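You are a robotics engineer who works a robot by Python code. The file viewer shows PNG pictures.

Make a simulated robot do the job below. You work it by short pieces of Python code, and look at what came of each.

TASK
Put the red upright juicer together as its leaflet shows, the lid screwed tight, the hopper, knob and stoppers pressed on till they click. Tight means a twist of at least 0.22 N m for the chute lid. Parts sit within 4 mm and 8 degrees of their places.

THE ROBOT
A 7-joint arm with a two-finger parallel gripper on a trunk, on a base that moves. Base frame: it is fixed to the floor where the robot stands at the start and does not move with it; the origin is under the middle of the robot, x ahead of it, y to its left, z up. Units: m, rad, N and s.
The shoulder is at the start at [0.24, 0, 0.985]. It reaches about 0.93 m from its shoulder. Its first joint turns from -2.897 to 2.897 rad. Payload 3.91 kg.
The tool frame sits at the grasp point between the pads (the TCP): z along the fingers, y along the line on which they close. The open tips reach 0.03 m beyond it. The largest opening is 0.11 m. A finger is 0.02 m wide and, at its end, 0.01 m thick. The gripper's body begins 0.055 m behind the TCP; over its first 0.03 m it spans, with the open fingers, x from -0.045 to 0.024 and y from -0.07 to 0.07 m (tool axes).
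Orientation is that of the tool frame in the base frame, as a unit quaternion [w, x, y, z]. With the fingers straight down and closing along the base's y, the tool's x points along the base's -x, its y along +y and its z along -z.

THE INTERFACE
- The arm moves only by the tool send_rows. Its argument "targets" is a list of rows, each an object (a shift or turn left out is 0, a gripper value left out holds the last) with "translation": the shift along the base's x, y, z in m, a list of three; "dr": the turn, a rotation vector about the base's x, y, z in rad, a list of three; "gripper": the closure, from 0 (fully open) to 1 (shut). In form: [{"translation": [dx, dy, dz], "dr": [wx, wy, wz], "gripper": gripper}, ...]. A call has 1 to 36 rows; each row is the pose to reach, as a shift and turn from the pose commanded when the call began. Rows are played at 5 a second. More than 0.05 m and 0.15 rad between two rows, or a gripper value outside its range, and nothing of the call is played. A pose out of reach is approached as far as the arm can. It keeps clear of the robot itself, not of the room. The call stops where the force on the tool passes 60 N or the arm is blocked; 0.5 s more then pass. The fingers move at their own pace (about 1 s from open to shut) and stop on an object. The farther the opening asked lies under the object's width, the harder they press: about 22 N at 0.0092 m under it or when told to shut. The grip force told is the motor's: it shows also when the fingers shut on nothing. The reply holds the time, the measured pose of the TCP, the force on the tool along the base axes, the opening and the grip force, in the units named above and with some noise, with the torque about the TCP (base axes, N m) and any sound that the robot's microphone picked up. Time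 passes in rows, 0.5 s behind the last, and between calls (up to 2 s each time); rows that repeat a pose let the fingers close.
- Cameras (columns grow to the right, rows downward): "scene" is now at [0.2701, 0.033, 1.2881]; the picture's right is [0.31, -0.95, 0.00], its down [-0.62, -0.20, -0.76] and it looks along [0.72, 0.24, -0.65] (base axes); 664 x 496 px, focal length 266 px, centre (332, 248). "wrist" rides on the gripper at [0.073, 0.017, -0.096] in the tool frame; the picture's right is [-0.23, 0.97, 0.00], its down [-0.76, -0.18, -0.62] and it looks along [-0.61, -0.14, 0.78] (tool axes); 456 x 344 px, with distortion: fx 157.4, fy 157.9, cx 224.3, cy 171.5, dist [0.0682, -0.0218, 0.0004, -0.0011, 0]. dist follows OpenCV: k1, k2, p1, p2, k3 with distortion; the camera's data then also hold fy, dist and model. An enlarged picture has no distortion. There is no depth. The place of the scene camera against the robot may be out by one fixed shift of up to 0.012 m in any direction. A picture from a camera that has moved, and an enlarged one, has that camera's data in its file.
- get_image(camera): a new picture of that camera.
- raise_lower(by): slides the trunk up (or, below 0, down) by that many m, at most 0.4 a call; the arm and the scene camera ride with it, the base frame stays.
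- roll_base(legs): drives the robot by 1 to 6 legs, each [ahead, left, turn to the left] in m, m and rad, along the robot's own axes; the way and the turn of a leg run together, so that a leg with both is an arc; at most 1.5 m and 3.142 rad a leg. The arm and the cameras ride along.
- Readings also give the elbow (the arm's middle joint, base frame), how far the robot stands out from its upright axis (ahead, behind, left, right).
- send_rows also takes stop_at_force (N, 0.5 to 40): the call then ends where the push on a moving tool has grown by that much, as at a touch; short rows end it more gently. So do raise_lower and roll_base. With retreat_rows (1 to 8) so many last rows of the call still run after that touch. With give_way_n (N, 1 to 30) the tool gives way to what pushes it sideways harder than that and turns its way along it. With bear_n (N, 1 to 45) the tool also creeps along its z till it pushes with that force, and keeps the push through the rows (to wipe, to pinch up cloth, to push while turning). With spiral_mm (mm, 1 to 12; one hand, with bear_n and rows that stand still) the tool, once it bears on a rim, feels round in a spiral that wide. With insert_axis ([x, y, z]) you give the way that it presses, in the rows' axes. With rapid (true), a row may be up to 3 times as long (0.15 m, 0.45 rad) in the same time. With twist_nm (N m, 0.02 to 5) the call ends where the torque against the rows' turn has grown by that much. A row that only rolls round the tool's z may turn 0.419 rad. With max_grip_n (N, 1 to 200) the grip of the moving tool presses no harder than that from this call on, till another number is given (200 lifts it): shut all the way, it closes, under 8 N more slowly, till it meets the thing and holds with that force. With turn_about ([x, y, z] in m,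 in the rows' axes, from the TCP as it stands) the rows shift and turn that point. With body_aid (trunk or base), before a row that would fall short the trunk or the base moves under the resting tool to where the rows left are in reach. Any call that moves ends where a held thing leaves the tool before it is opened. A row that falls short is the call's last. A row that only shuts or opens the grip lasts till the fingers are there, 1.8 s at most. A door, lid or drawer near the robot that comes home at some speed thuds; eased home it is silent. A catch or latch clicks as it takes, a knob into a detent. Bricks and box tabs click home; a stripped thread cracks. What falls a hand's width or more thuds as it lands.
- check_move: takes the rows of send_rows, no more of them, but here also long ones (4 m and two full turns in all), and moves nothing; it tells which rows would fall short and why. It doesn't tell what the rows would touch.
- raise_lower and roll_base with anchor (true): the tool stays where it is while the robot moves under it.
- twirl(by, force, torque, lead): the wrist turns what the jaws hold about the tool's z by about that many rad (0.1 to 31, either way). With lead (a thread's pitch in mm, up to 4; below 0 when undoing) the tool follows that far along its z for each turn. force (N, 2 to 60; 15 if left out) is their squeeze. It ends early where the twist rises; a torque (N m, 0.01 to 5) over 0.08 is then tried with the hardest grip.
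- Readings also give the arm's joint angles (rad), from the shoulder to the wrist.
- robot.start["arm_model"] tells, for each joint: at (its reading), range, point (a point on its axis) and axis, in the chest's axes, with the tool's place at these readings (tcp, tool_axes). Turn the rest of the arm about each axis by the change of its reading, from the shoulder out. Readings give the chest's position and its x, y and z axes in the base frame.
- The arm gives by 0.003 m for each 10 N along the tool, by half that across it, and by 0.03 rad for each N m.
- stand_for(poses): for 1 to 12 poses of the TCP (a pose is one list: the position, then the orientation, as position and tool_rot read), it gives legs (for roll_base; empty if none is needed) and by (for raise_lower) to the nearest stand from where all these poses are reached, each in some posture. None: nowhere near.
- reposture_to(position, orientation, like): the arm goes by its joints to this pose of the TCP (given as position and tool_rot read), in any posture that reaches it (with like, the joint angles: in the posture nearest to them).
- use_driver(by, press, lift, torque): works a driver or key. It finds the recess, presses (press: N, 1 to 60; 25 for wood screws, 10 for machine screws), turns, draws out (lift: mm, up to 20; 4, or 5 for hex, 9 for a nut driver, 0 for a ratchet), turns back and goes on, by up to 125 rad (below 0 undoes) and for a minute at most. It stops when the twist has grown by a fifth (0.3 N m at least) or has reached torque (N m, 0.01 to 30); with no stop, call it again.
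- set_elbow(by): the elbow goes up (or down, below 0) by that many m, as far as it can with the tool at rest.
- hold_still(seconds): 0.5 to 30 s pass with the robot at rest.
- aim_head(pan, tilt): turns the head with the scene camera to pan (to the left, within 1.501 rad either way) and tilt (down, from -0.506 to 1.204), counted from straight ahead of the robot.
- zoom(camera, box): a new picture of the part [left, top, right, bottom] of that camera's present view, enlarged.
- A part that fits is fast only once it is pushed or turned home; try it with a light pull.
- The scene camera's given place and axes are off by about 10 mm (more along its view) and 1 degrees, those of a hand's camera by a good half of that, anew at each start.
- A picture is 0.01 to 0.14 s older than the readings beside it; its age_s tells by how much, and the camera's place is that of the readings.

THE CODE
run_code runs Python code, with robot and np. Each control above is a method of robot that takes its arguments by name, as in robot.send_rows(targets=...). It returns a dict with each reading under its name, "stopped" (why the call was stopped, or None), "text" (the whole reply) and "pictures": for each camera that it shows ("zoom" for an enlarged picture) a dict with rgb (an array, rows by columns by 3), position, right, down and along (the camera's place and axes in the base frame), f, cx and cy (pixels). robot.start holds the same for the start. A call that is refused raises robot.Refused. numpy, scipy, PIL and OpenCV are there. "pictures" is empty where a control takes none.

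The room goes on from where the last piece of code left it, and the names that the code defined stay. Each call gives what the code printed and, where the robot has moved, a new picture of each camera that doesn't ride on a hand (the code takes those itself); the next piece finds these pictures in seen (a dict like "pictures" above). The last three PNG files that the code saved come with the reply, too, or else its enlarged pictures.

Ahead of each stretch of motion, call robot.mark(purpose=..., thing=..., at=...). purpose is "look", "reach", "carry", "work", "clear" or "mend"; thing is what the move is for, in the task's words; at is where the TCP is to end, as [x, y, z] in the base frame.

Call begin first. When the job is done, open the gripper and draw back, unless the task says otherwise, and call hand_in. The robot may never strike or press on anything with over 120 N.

Request:
begin()

```text
The code runs in /workdir/runs/start0.
t: 0.0
position: [0.532, 0.1592, 1.0909]
tool_rot: [0.0, -0.001, 1.0, 0.0]
force: [0.4, 0.3, 0.2]
wrist_torque: [0.0, 0.02, -0.01]
width: 0.1102
finger_force: 0.1
joint angles: [0.576, 1.906, -0.88, 1.972, -0.934, 2.011, -1.477]
elbow: [0.5347, -0.1606, 1.1266]
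trunk travel left (down, up): [-0.5, 0.182]
robot x, y, heading: [-0.0016, -0.0006, -0.002]
stands out: [0.613, 0.34, 0.34, 0.34]
chest position: [0.1411, -0.0004, 0.9852]
chest axes: [[1.0, 0.0, 0.0], [0.0, 1.0, 0.0], [0.0, 0.0, 1.0]]
head pan, tilt: [0.319, 0.705]
at 0 s; pictures: scene
```

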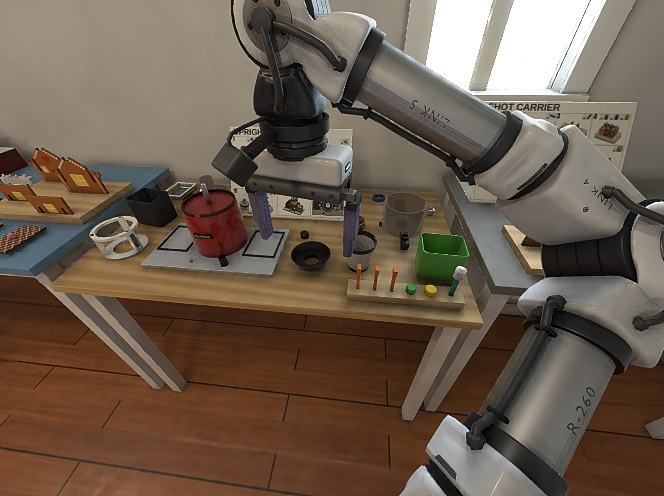

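```python
from PIL import Image
import json
def save(p,name):
    Image.fromarray(np.asarray(p['rgb']).astype(np.uint8)).save(name)
print({k:(v if k!='pictures' else list(v.keys())) for k,v in robot.start.items()})
r=robot.get_image(camera='wrist'); 
w=r['pictures']['wrist']; print({k:v for k,v in w.items() if k!='rgb'})
Image.fromarray(w['rgb']).resize((1368,1032),Image.LANCZOS).save('w.png')
z=robot.zoom(camera='scene',box=[80,150,290,310]); save(z['pictures']['zoom'],'z1.png'); print({k:v for k,v in z['pictures']['zoom'].items() if k!='rgb'}, z['pictures']['zoom']['rgb'].shape)
z=robot.zoom(camera='scene',box=[280,170,490,330]); save(z['pictures']['zoom'],'z2.png')
```

```text
{'stopped': None, 'text': 't: 0.0\nposition: [0.532, 0.1592, 1.0909]\ntool_rot: [0.0, -0.001, 1.0, 0.0]\nforce: [0.4, 0.3, 0.2]\nwrist_torque: [0.0, 0.02, -0.01]\nwidth: 0.1102\nfinger_force: 0.1\njoint angles: [0.576, 1.906, -0.88, 1.972, -0.934, 2.011, -1.477]\nelbow: [0.5347, -0.1606, 1.1266]\ntrunk travel left (down, up): [-0.5, 0.182]\nrobot x, y, heading: [-0.0016, -0.0006, -0.002]\nstands out: [0.613, 0.34, 0.34, 0.34]\nchest position: [0.1411, -0.0004, 0.9852]\nchest axes: [[1.0, 0.0, 0.0], [0.0, 1.0, 0.0], [0.0, 0.0, 1.0]]\nhead pan, tilt: [0.319, 0.705]', 't': 0.0, 'position': [0.532, 0.1592, 1.0909], 'tool_rot': [0.0, -0.001, 1.0, 0.0], 'force': [0.4, 0.3, 0.2], 'wrist_torque': [0.0, 0.02, -0.01], 'width': 0.1102, 'finger_force': 0.1, 'joint angles': [0.576, 1.906, -0.88, 1.972, -0.934, 2.011, -1.477], 'elbow': [0.5347, -0.1606, 1.1266], 'trunk travel left (down, up)': [-0.5, 0.182], 'robot x, y, heading': [-0.0016, -0.0006, -0.002], 'stands out': [0.613, 0.34, 0.34, 0.34], 'chest position': [0.1411, -0.0004, 0.9852], 'chest axes': [[1.0, 0.0, 0.0], [0.0, 1.0, 0.0], [0.0, 0.0, 1.0]],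 'head pan, tilt': [0.319, 0.705], 'pictures': ['scene', 'wrist'], 'arm_model': {'at': [0.57544, 1.90573, -0.88, 1.97275, -0.93427, 2.00992, -1.47602], 'range': [[-2.86234, 2.86234], [-1.15192, 2.16421], [-2.56563, 2.56563], [0.03491, 2.56563], [-2.86234, 2.86234], [-2.00713, 2.00713], [-3.00197, 3.00197]], 'point': [[0.1, 0.0, 0.1], [0.1, 0.0, 0.0], [0.1856, -0.0555, 0.0355], [0.3938, -0.1582, 0.1396], [0.413, -0.0606, 0.2075], [0.3921, 0.16, 0.3116], [0.3921, 0.16, 0.2416]], 'axis': [[0.0, 0.0, -1.0], [-0.5442, -0.839, 0.0], [0.7923, -0.514, 0.3287], [-0.5593, -0.3967, 0.7279], [-0.0857, 0.901, 0.4252], [-0.9955, -0.0947, 0.0], [0.0, 0.0, -1.0]], 'slides': [False, False, False, False, False, False, False], 'tcp': [0.3921, 0.16, 0.1066], 'tool_axes': [[-1.0, 0.0, 0.0], [0.0, 1.0, 0.0], [0.0, 0.0, -1.0]]}}
{'position': array([0.4596, 0.1763, 1.1897]), 'right': array([2.272e-01, 9.738e-01, 2.000e-04]), 'down': array([ 0.7612, -0.1777,  0.6237]), 'along': array([ 0.6074, -0.1416, -0.7817]), 'f': 157.4, 'cx': 224.3, 'cy': 171.5, 'fy': 157.9, 'dist': array([ 0.0682, -0.0218,  0.0004, -0.0011,  0.    ]), 'model': 'radial', 'age_s': 0.083}
{'position': array([0.2701, 0.033 , 1.2881]), 'right': array([ 0.3135, -0.9496,  0.    ]), 'down': array([-0.616 , -0.2033, -0.7611]), 'along': array([ 0.7227,  0.2386, -0.6487]), 'f': 826.0, 'cx': 787.7, 'cy': 303.8, 'age_s': 0.092} (496, 664, 3)
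at 0 s; pictures: w.png, z1.png, z2.png
```

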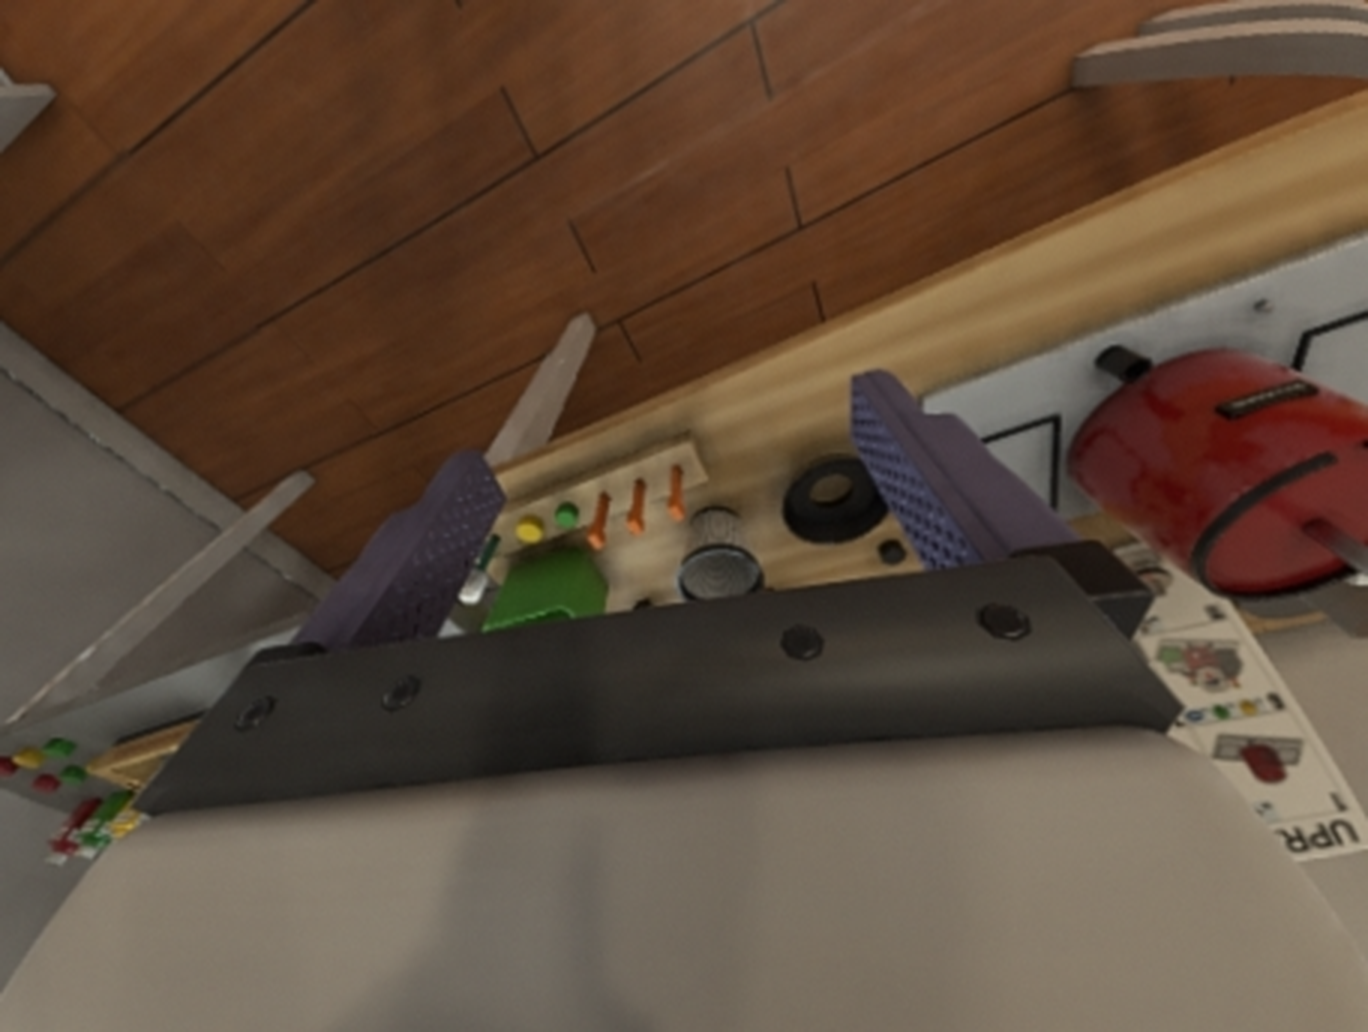

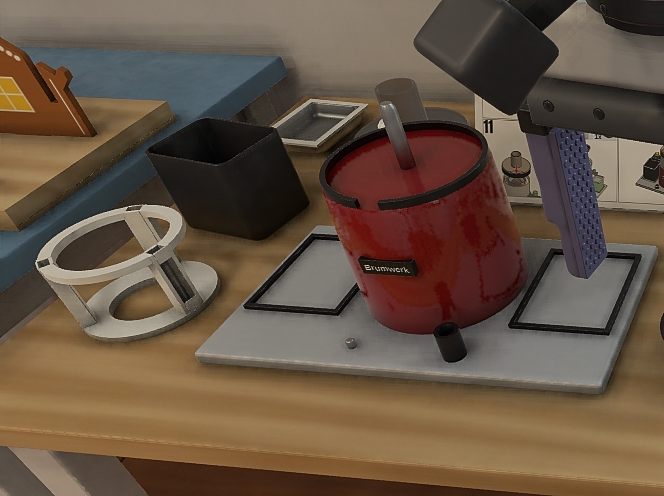

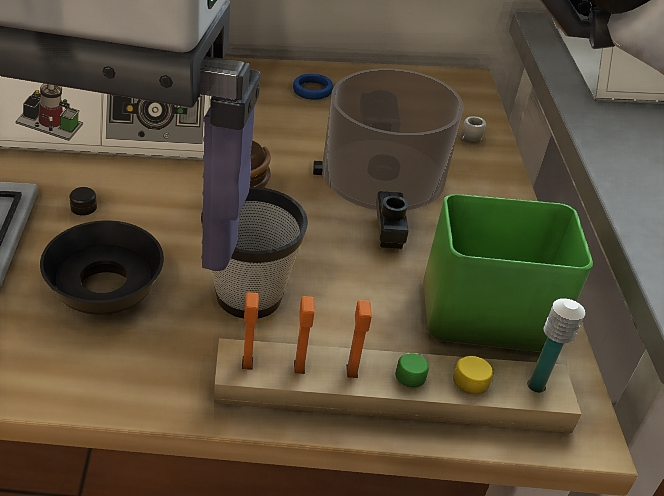

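```python
def zoom(box,name,cam='scene',up=1):
    z=robot.zoom(camera=cam,box=[float(b) for b in box]); p=z['pictures']['zoom']
    im=Image.fromarray(np.asarray(p['rgb']).astype(np.uint8))
    if up!=1: im=im.resize((int(im.width*up),int(im.height*up)),Image.LANCZOS)
    im.save(name); return p
p1=zoom([225,115,360,225],'z1.png',up=1.5)
p2=zoom([300,270,456,344],'z2.png',cam='wrist',up=1.5)
p3=zoom([340,160,456,300],'z3.png',cam='wrist',up=2)
```

```text
at 0 s; pictures: z1.png, z2.png, z3.png
```

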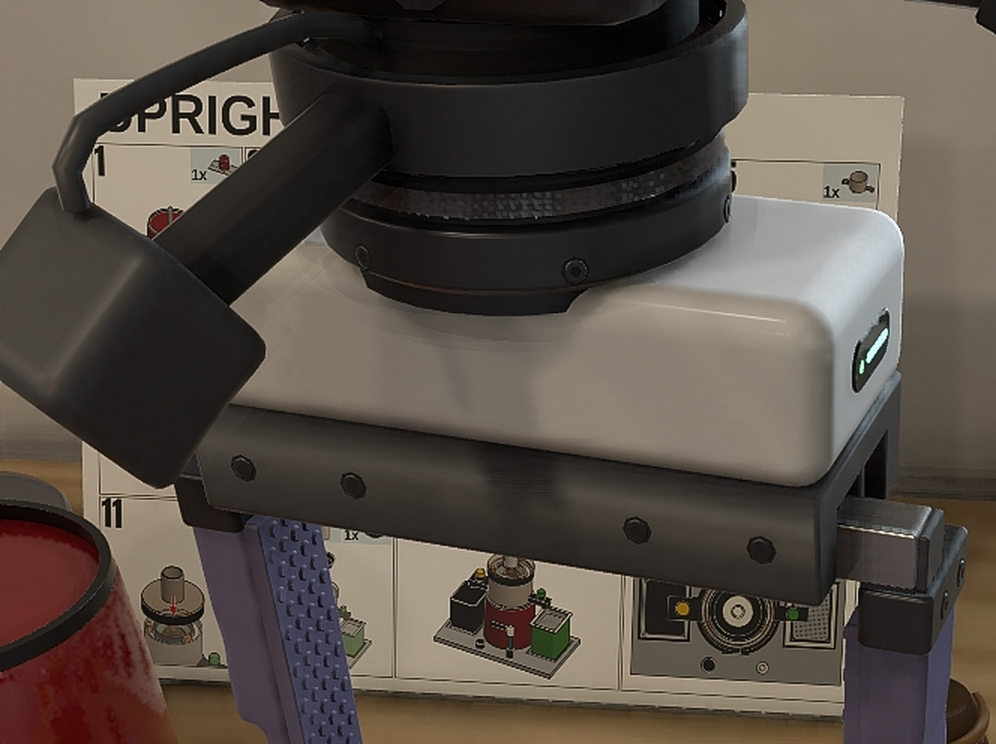

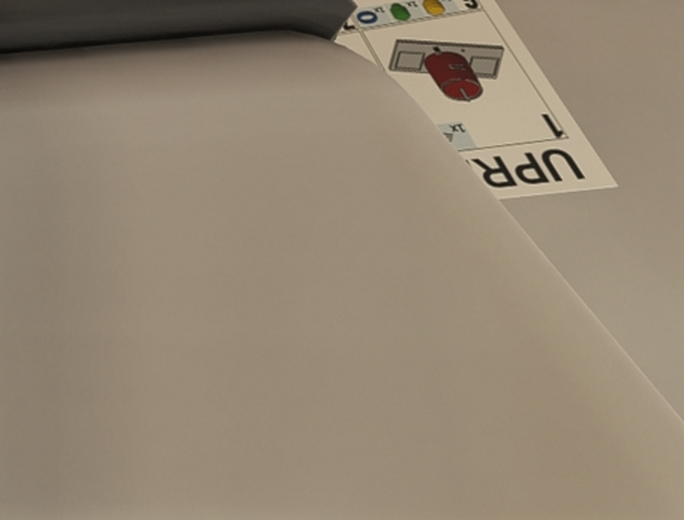

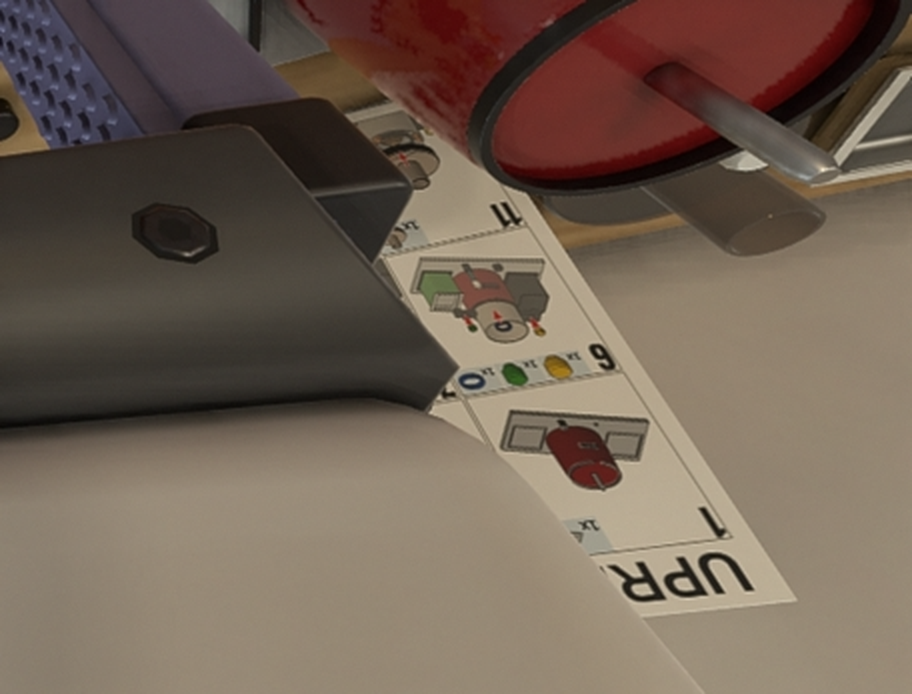

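```python
import cv2
from scipy.spatial.transform import Rotation as Rot
def ray(p,u,v):
    if 'dist' in p and p.get('dist') is not None:
        K=np.array([[p['f'],0,p['cx']],[0,p.get('fy',p['f']),p['cy']],[0,0,1]])
        xy=cv2.undistortPoints(np.array([[[u,v]]],float),K,np.array(p['dist'],float))[0,0]
    else:
        xy=np.array([(u-p['cx'])/p['f'],(v-p['cy'])/p.get('fy',p['f'])])
    d=xy[0]*np.array(p['right'])+xy[1]*np.array(p['down'])+np.array(p['along'])
    return np.array(p['position'],float),d/np.linalg.norm(d)
def onz(p,u,v,z):
    o,d=ray(p,u,v); return o+d*(z-o[2])/d[2]
def tri(*obs):
    A=np.zeros((3,3));b=np.zeros(3);rs=[]
    for p,u,v in obs:
        o,d=ray(p,u,v);M=np.eye(3)-np.outer(d,d);A+=M;b+=M@o;rs.append((o,M))
    X=np.linalg.solve(A,b); return X,[float(np.linalg.norm(M@(X-o))) for o,M in rs]
def proj(p,X):
    X=np.atleast_2d(X)-np.array(p['position'])
    c=np.stack([X@np.array(p['right']),X@np.array(p['down']),X@np.array(p['along'])],1)
    x=c[:,0]/c[:,2];y=c[:,1]/c[:,2]
    if 'dist' in p and p.get('dist') is not None:
        k1,k2,p1,p2,k3=p['dist'];r2=x*x+y*y;f=1+k1*r2+k2*r2**2+k3*r2**3
        x,y=x*f+2*p1*x*y+p2*(r2+2*x*x),y*f+p1*(r2+2*y*y)+2*p2*x*y
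    return np.stack([p['cx']+p['f']*x,p['cy']+p.get('fy',p['f'])*y],1)
np.set_printoptions(precision=4,suppress=True)
S0=robot.get_image(camera='scene')['pictures']['scene']; W0=w
print('yellow',tri((S0,431,289),(W0,176.3,176.3)))
print('green',tri((S0,411,288),(W0,189,171.7)))
print('knob',tri((S0,305.5,233),(W0,297,184)))
print('post top',tri((S0,222,256),(W0,370,119)))
print('shaft top',tri((S0,203,184),(p3,828/2,172/2)))
print('leaflet TL',tri((p1,75/1.5,79/1.5),(p3,797/2,600/2)))
for z in (0.72,0.75,0.78):
    print(z,[onz(S0,*q,z) for q in [(483,322),(52,284),(440,192),(230,215),(352,222)]])
```

```text
yellow (array([ 0.7642, -0.0632,  0.778 ]), [0.001374206859116947, 0.0013742068591170236])
green (array([ 0.7586, -0.0164,  0.7719]), [0.0006315057411302004, 0.0006315057411299306])
knob (array([0.9841, 0.3724, 0.6916]), [0.000748053480477463, 0.0007480534804774421])
post top (array([0.678 , 0.477 , 0.8115]), [0.0006517619430937318, 0.0006517619430937526])
shaft top (array([0.6942, 0.4687, 1.0247]), [0.009638931669157967, 0.00963893166915788])
leaflet TL (array([0.8145, 0.4601, 1.1021]), [0.0009398539235690869, 0.0009398539235691774])
0.72 [array([ 0.7518, -0.2021,  0.72  ]), array([0.5045, 0.9468, 0.72  ]), array([ 1.4082, -0.0873,  0.72  ]), array([0.9658, 0.6757, 0.72  ]), array([1.0675, 0.2181, 0.72  ])]
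0.75 [array([ 0.7264, -0.1897,  0.75  ]), array([0.4921, 0.8986, 0.75  ]), array([ 1.3481, -0.081 ,  0.75  ]), array([0.9291, 0.6417, 0.75  ]), array([1.0254, 0.2083, 0.75  ])]
0.78 [array([ 0.701 , -0.1773,  0.78  ]), array([0.4798, 0.8503, 0.78  ]), array([ 1.288 , -0.0746,  0.78  ]), array([0.8923, 0.6078, 0.78  ]), array([0.9833, 0.1986, 0.78  ])]
at 0 s; pictures: none, as the robot has not moved
```

```python
import pickle
STATE={}
def upd(r):
    STATE['r']=r
    return r
def q2R(q): return Rot.from_quat([q[1],q[2],q[3],q[0]])
def R2q(R):
    q=R.as_quat(); return [float(q[3]),float(q[0]),float(q[1]),float(q[2])]
def show(r):
    print('t',r['t'],'pos',r['position'],'rot',r['tool_rot'],'F',r['force'],'T',r['wrist_torque'],'w',r['width'],'ff',r['finger_force'],'stop',r['stopped'])
    print('  q',r['joint angles'],'base',r['robot x, y, heading'],'trunk',r['trunk travel left (down, up)'],'elbow',r['elbow'])
    known=('t:','position','tool_rot','force:','wrist_torque','width','finger_force','joint angles','elbow','trunk travel','robot x','stands out','chest','head pan')
    for l in r['text'].split('\n'):
        if not l.startswith(known): print('  >>',l)
n=10
d=np.array([0.58,-0.14,1.07])-np.array(robot.start['position'])
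s=lambda t:t*t*(3-2*t)
rows=[{'translation':list(d*s((i+1)/n)),'dr':[0,0,0]} for i in range(n)]
print(robot.check_move(targets=rows)['text'])
robot.mark(purpose='look',thing='leaflet',at=[0.58,-0.14,1.07])
r=upd(robot.send_rows(targets=rows)); show(r); print(r['pictures'].keys())
S1=robot.get_image(camera='scene')['pictures']['scene']; W1=robot.get_image(camera='wrist')['pictures']['wrist']
pa=zoom([225,120,360,222],'z1.png',up=2)
```

```text
every row is in reach
t 2.5 pos [0.5771, -0.139, 1.0708] rot [0.0, -0.001, 1.0, 0.001] F [-0.2, 0.5, 0.9] T [-0.01, 0.01, -0.01] w 0.1102 ff 0.0 stop None
  q [1.475, 1.944, -0.998, 1.932, -0.983, 1.92, -2.466] base [-0.0016, -0.0006, -0.002] trunk [-0.5, 0.182] elbow [0.3013, -0.325, 1.1327]
  >> joints allow a turn about the tool's z of: [0.0, -0.524]
dict_keys([])
at 2 s; pictures: scene, z1.png
```

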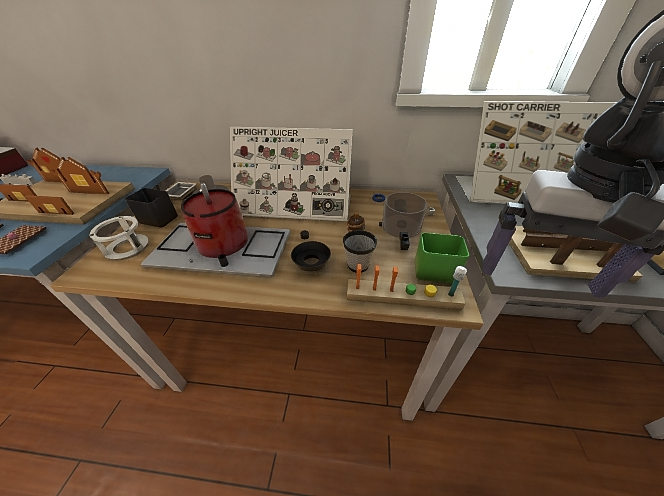

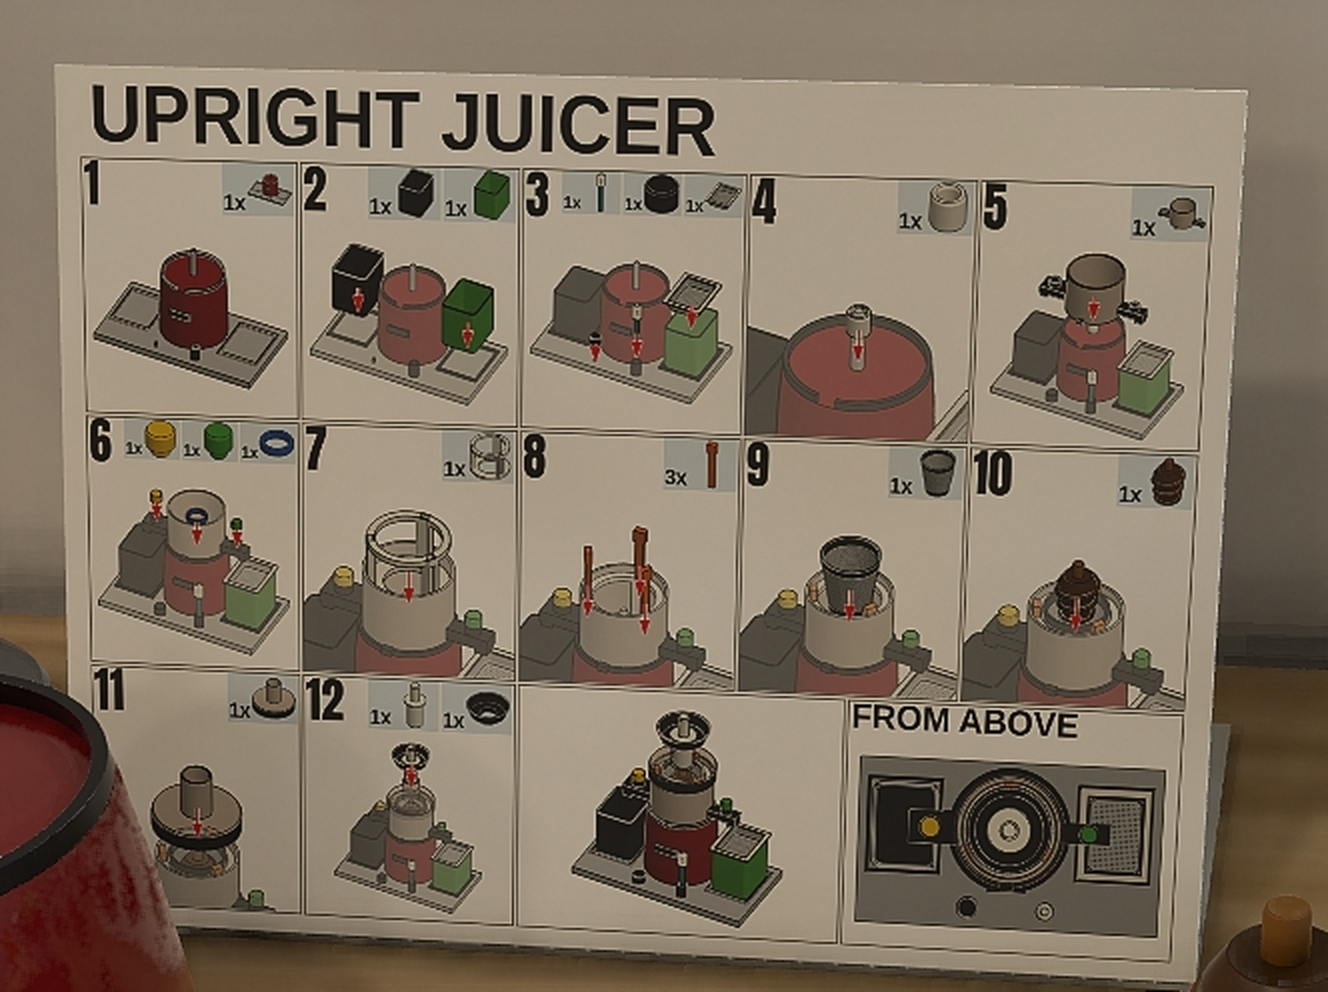

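```python
def zc(cx,cy,wd,name=None,cam='scene',up=1):
    h=wd*(496/664 if cam=='scene' else 344/456)
    z=robot.zoom(camera=cam,box=[float(cx-wd/2),float(cy-h/2),float(cx+wd/2),float(cy+h/2)]); p=z['pictures']['zoom']
    if name:
        im=Image.fromarray(np.asarray(p['rgb']).astype(np.uint8))
        if up!=1: im=im.resize((int(im.width*up),int(im.height*up)),Image.LANCZOS)
        im.save(name)
    return p
p=zc(268,165,76,'z1.png',up=2);print(p['f'],p['rgb'].shape)
p=zc(318,165,76,'z2.png',up=2)
p=zc(318,203,70,'z3.png',up=2)
```

```text
2326.9 (496, 664, 3)
at 2 s; pictures: z1.png, z2.png, z3.png
```

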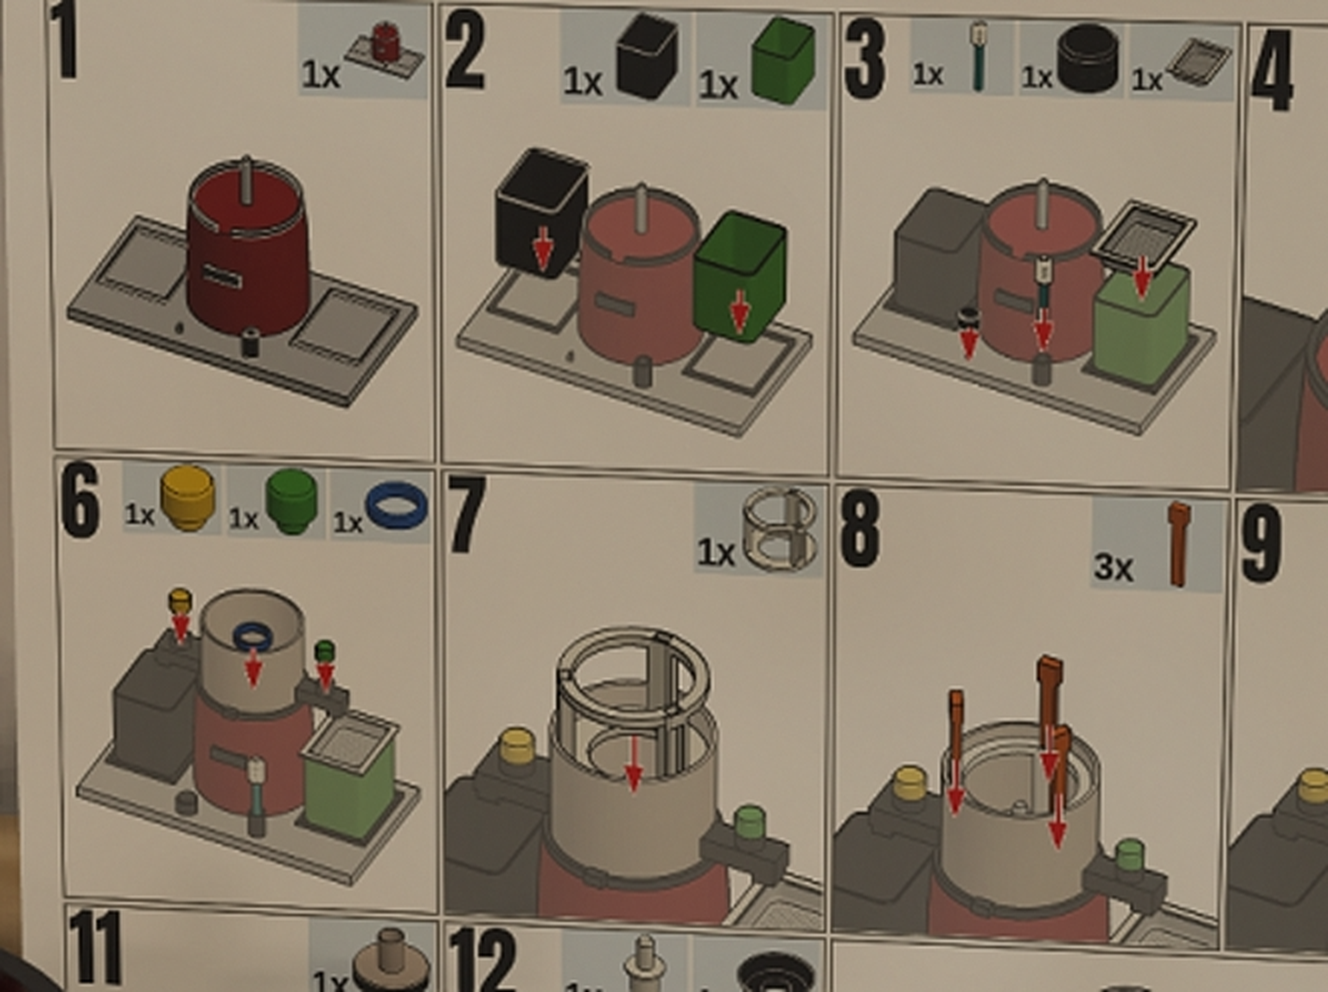

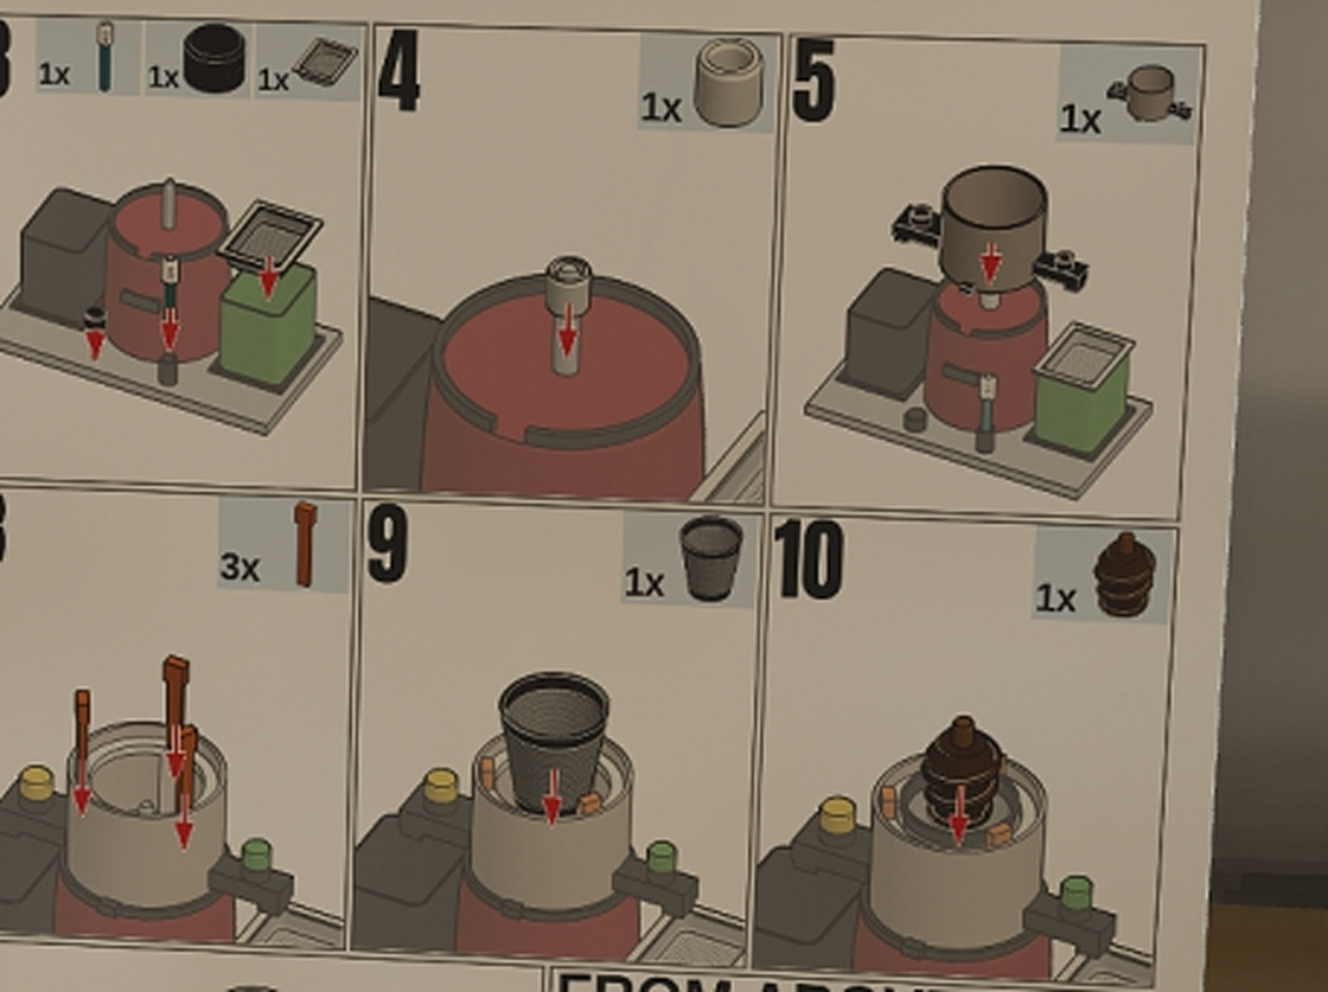

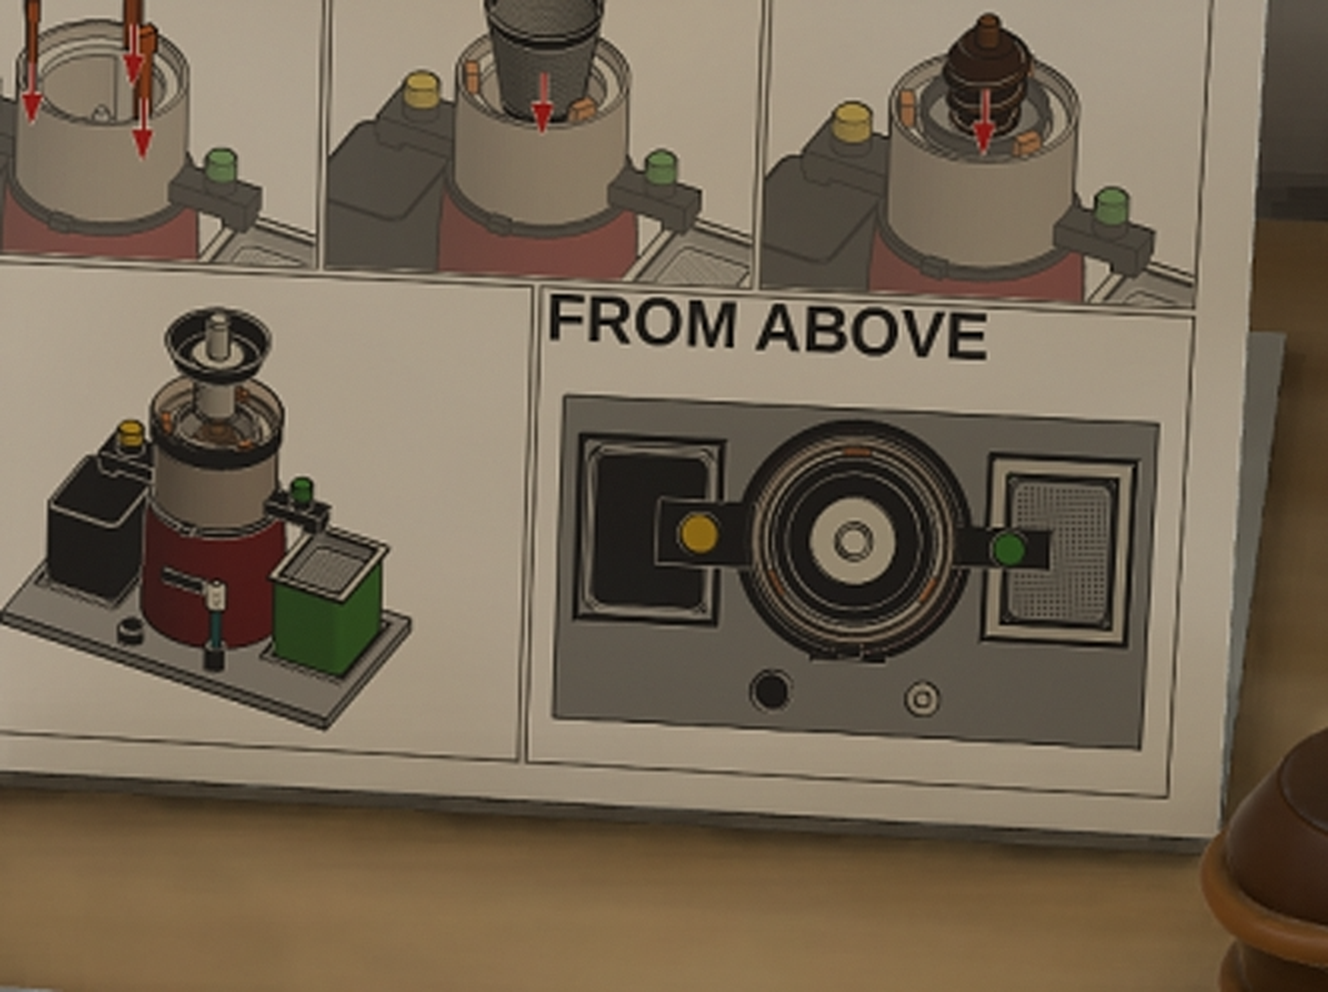

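```python
A1=zc(395,222,110,'z1.png',up=2)
A2=zc(410,272,130,'z2.png',up=2)
A3=zc(150,215,130,'z3.png',up=2)
```

```text
at 2 s; pictures: z1.png, z2.png, z3.png
```

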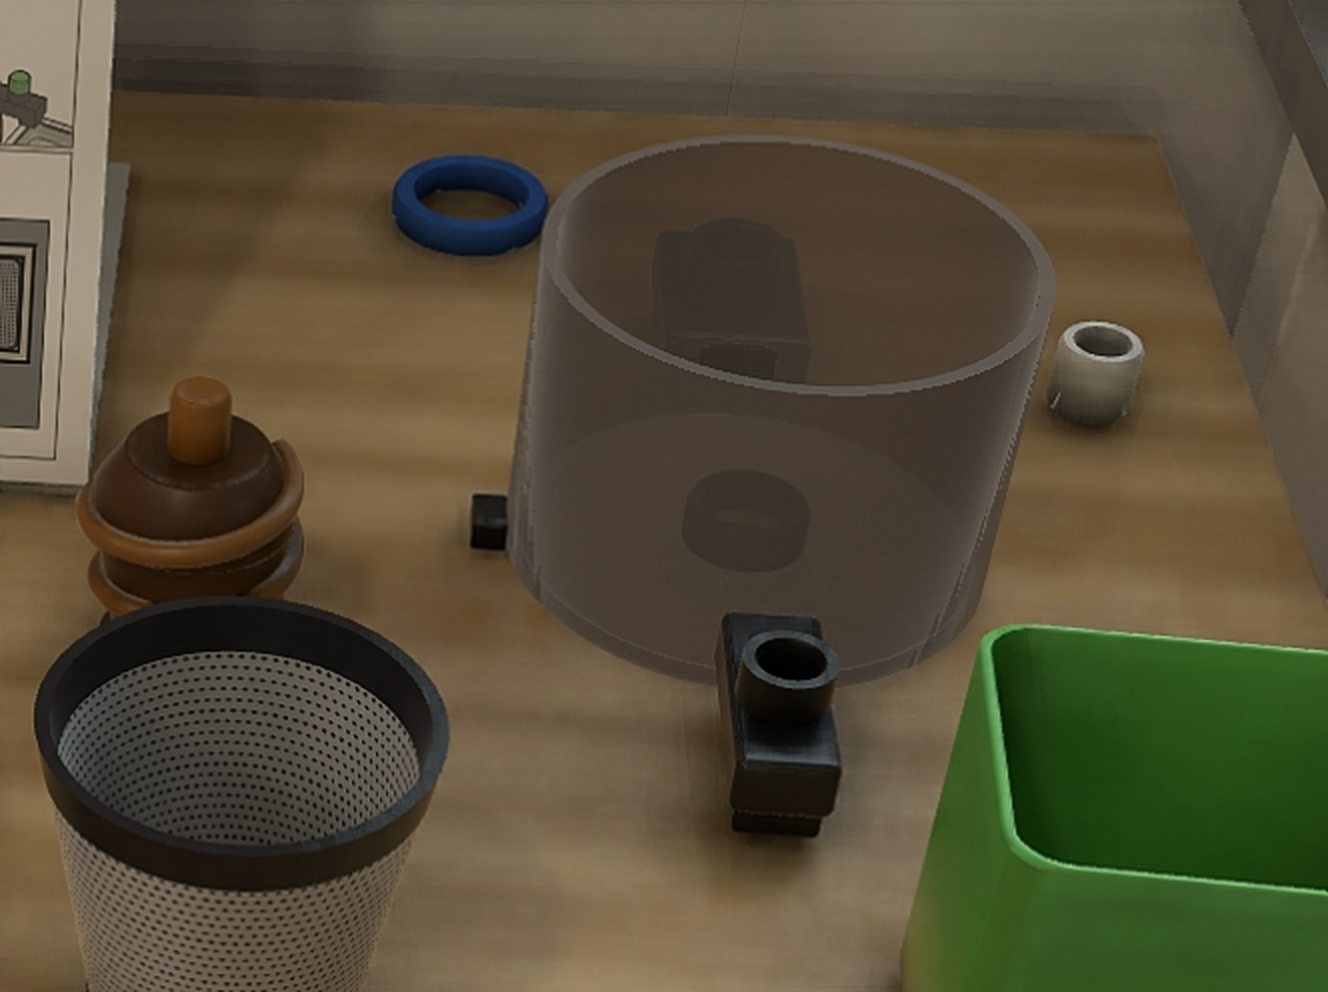

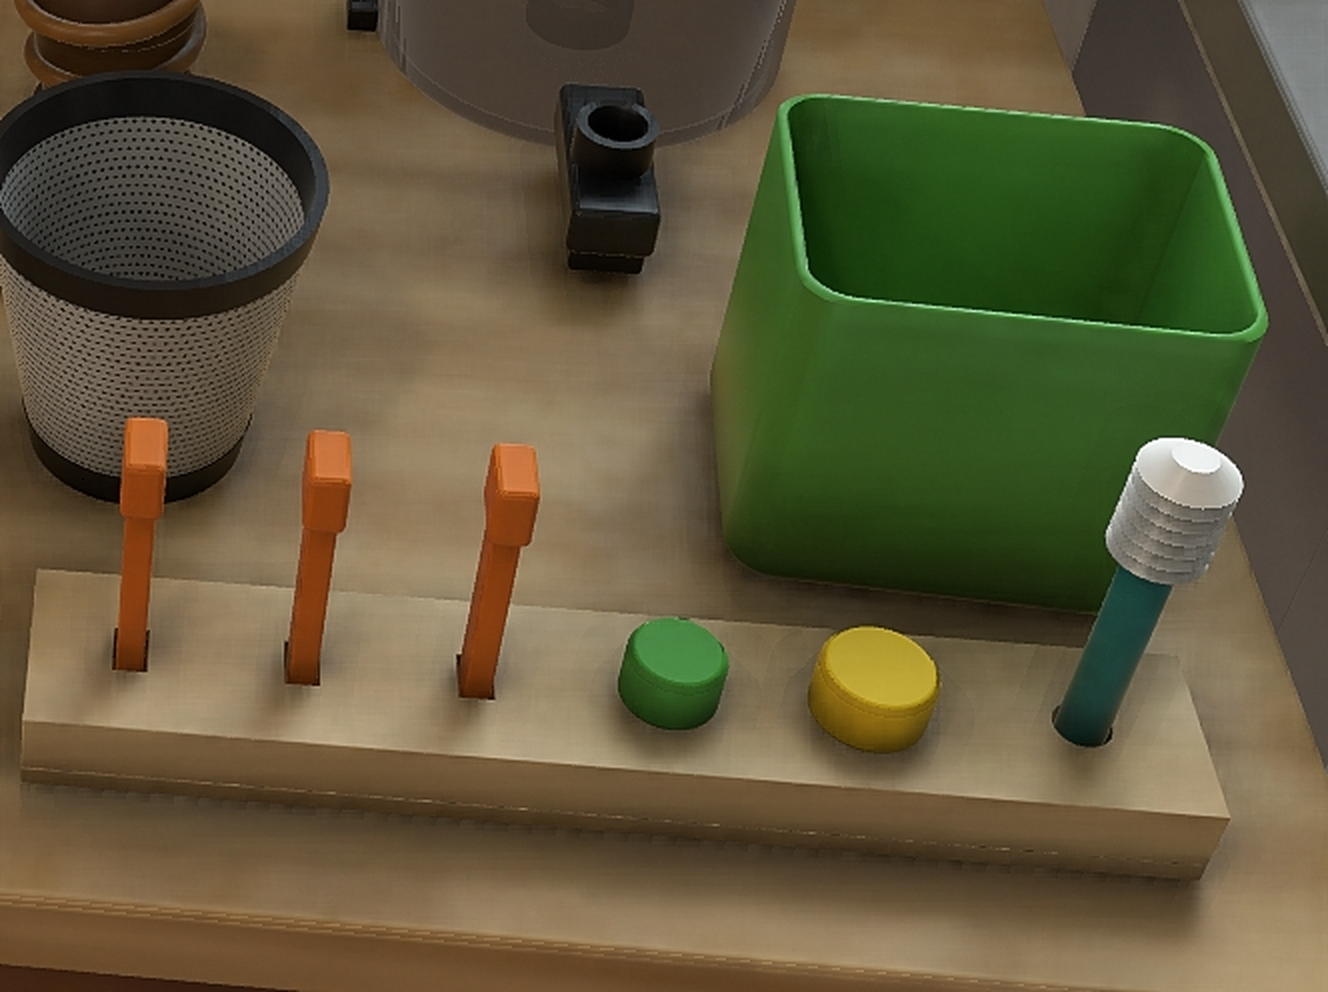

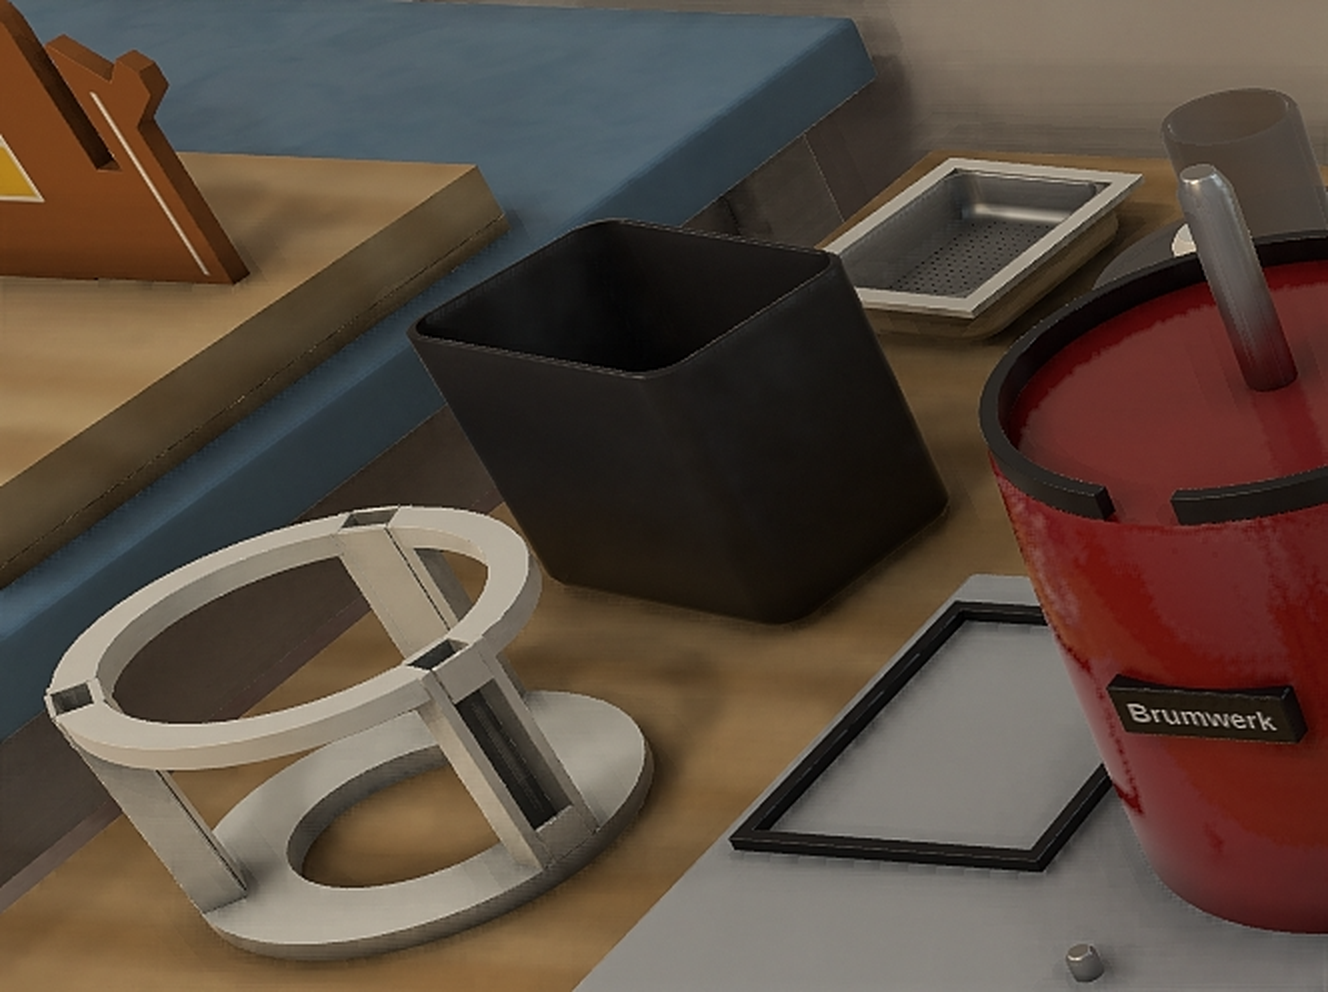

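```python
A4=zc(218,232,160,'z1.png',up=2)
p=zc(262,200,60,'z2.png',up=2)
Image.fromarray(W1['rgb']).resize((1368,1032),Image.LANCZOS).save('w.png')
A5=zc(330,245,110)
```

```text
at 2 s; pictures: z1.png, z2.png, w.png
```

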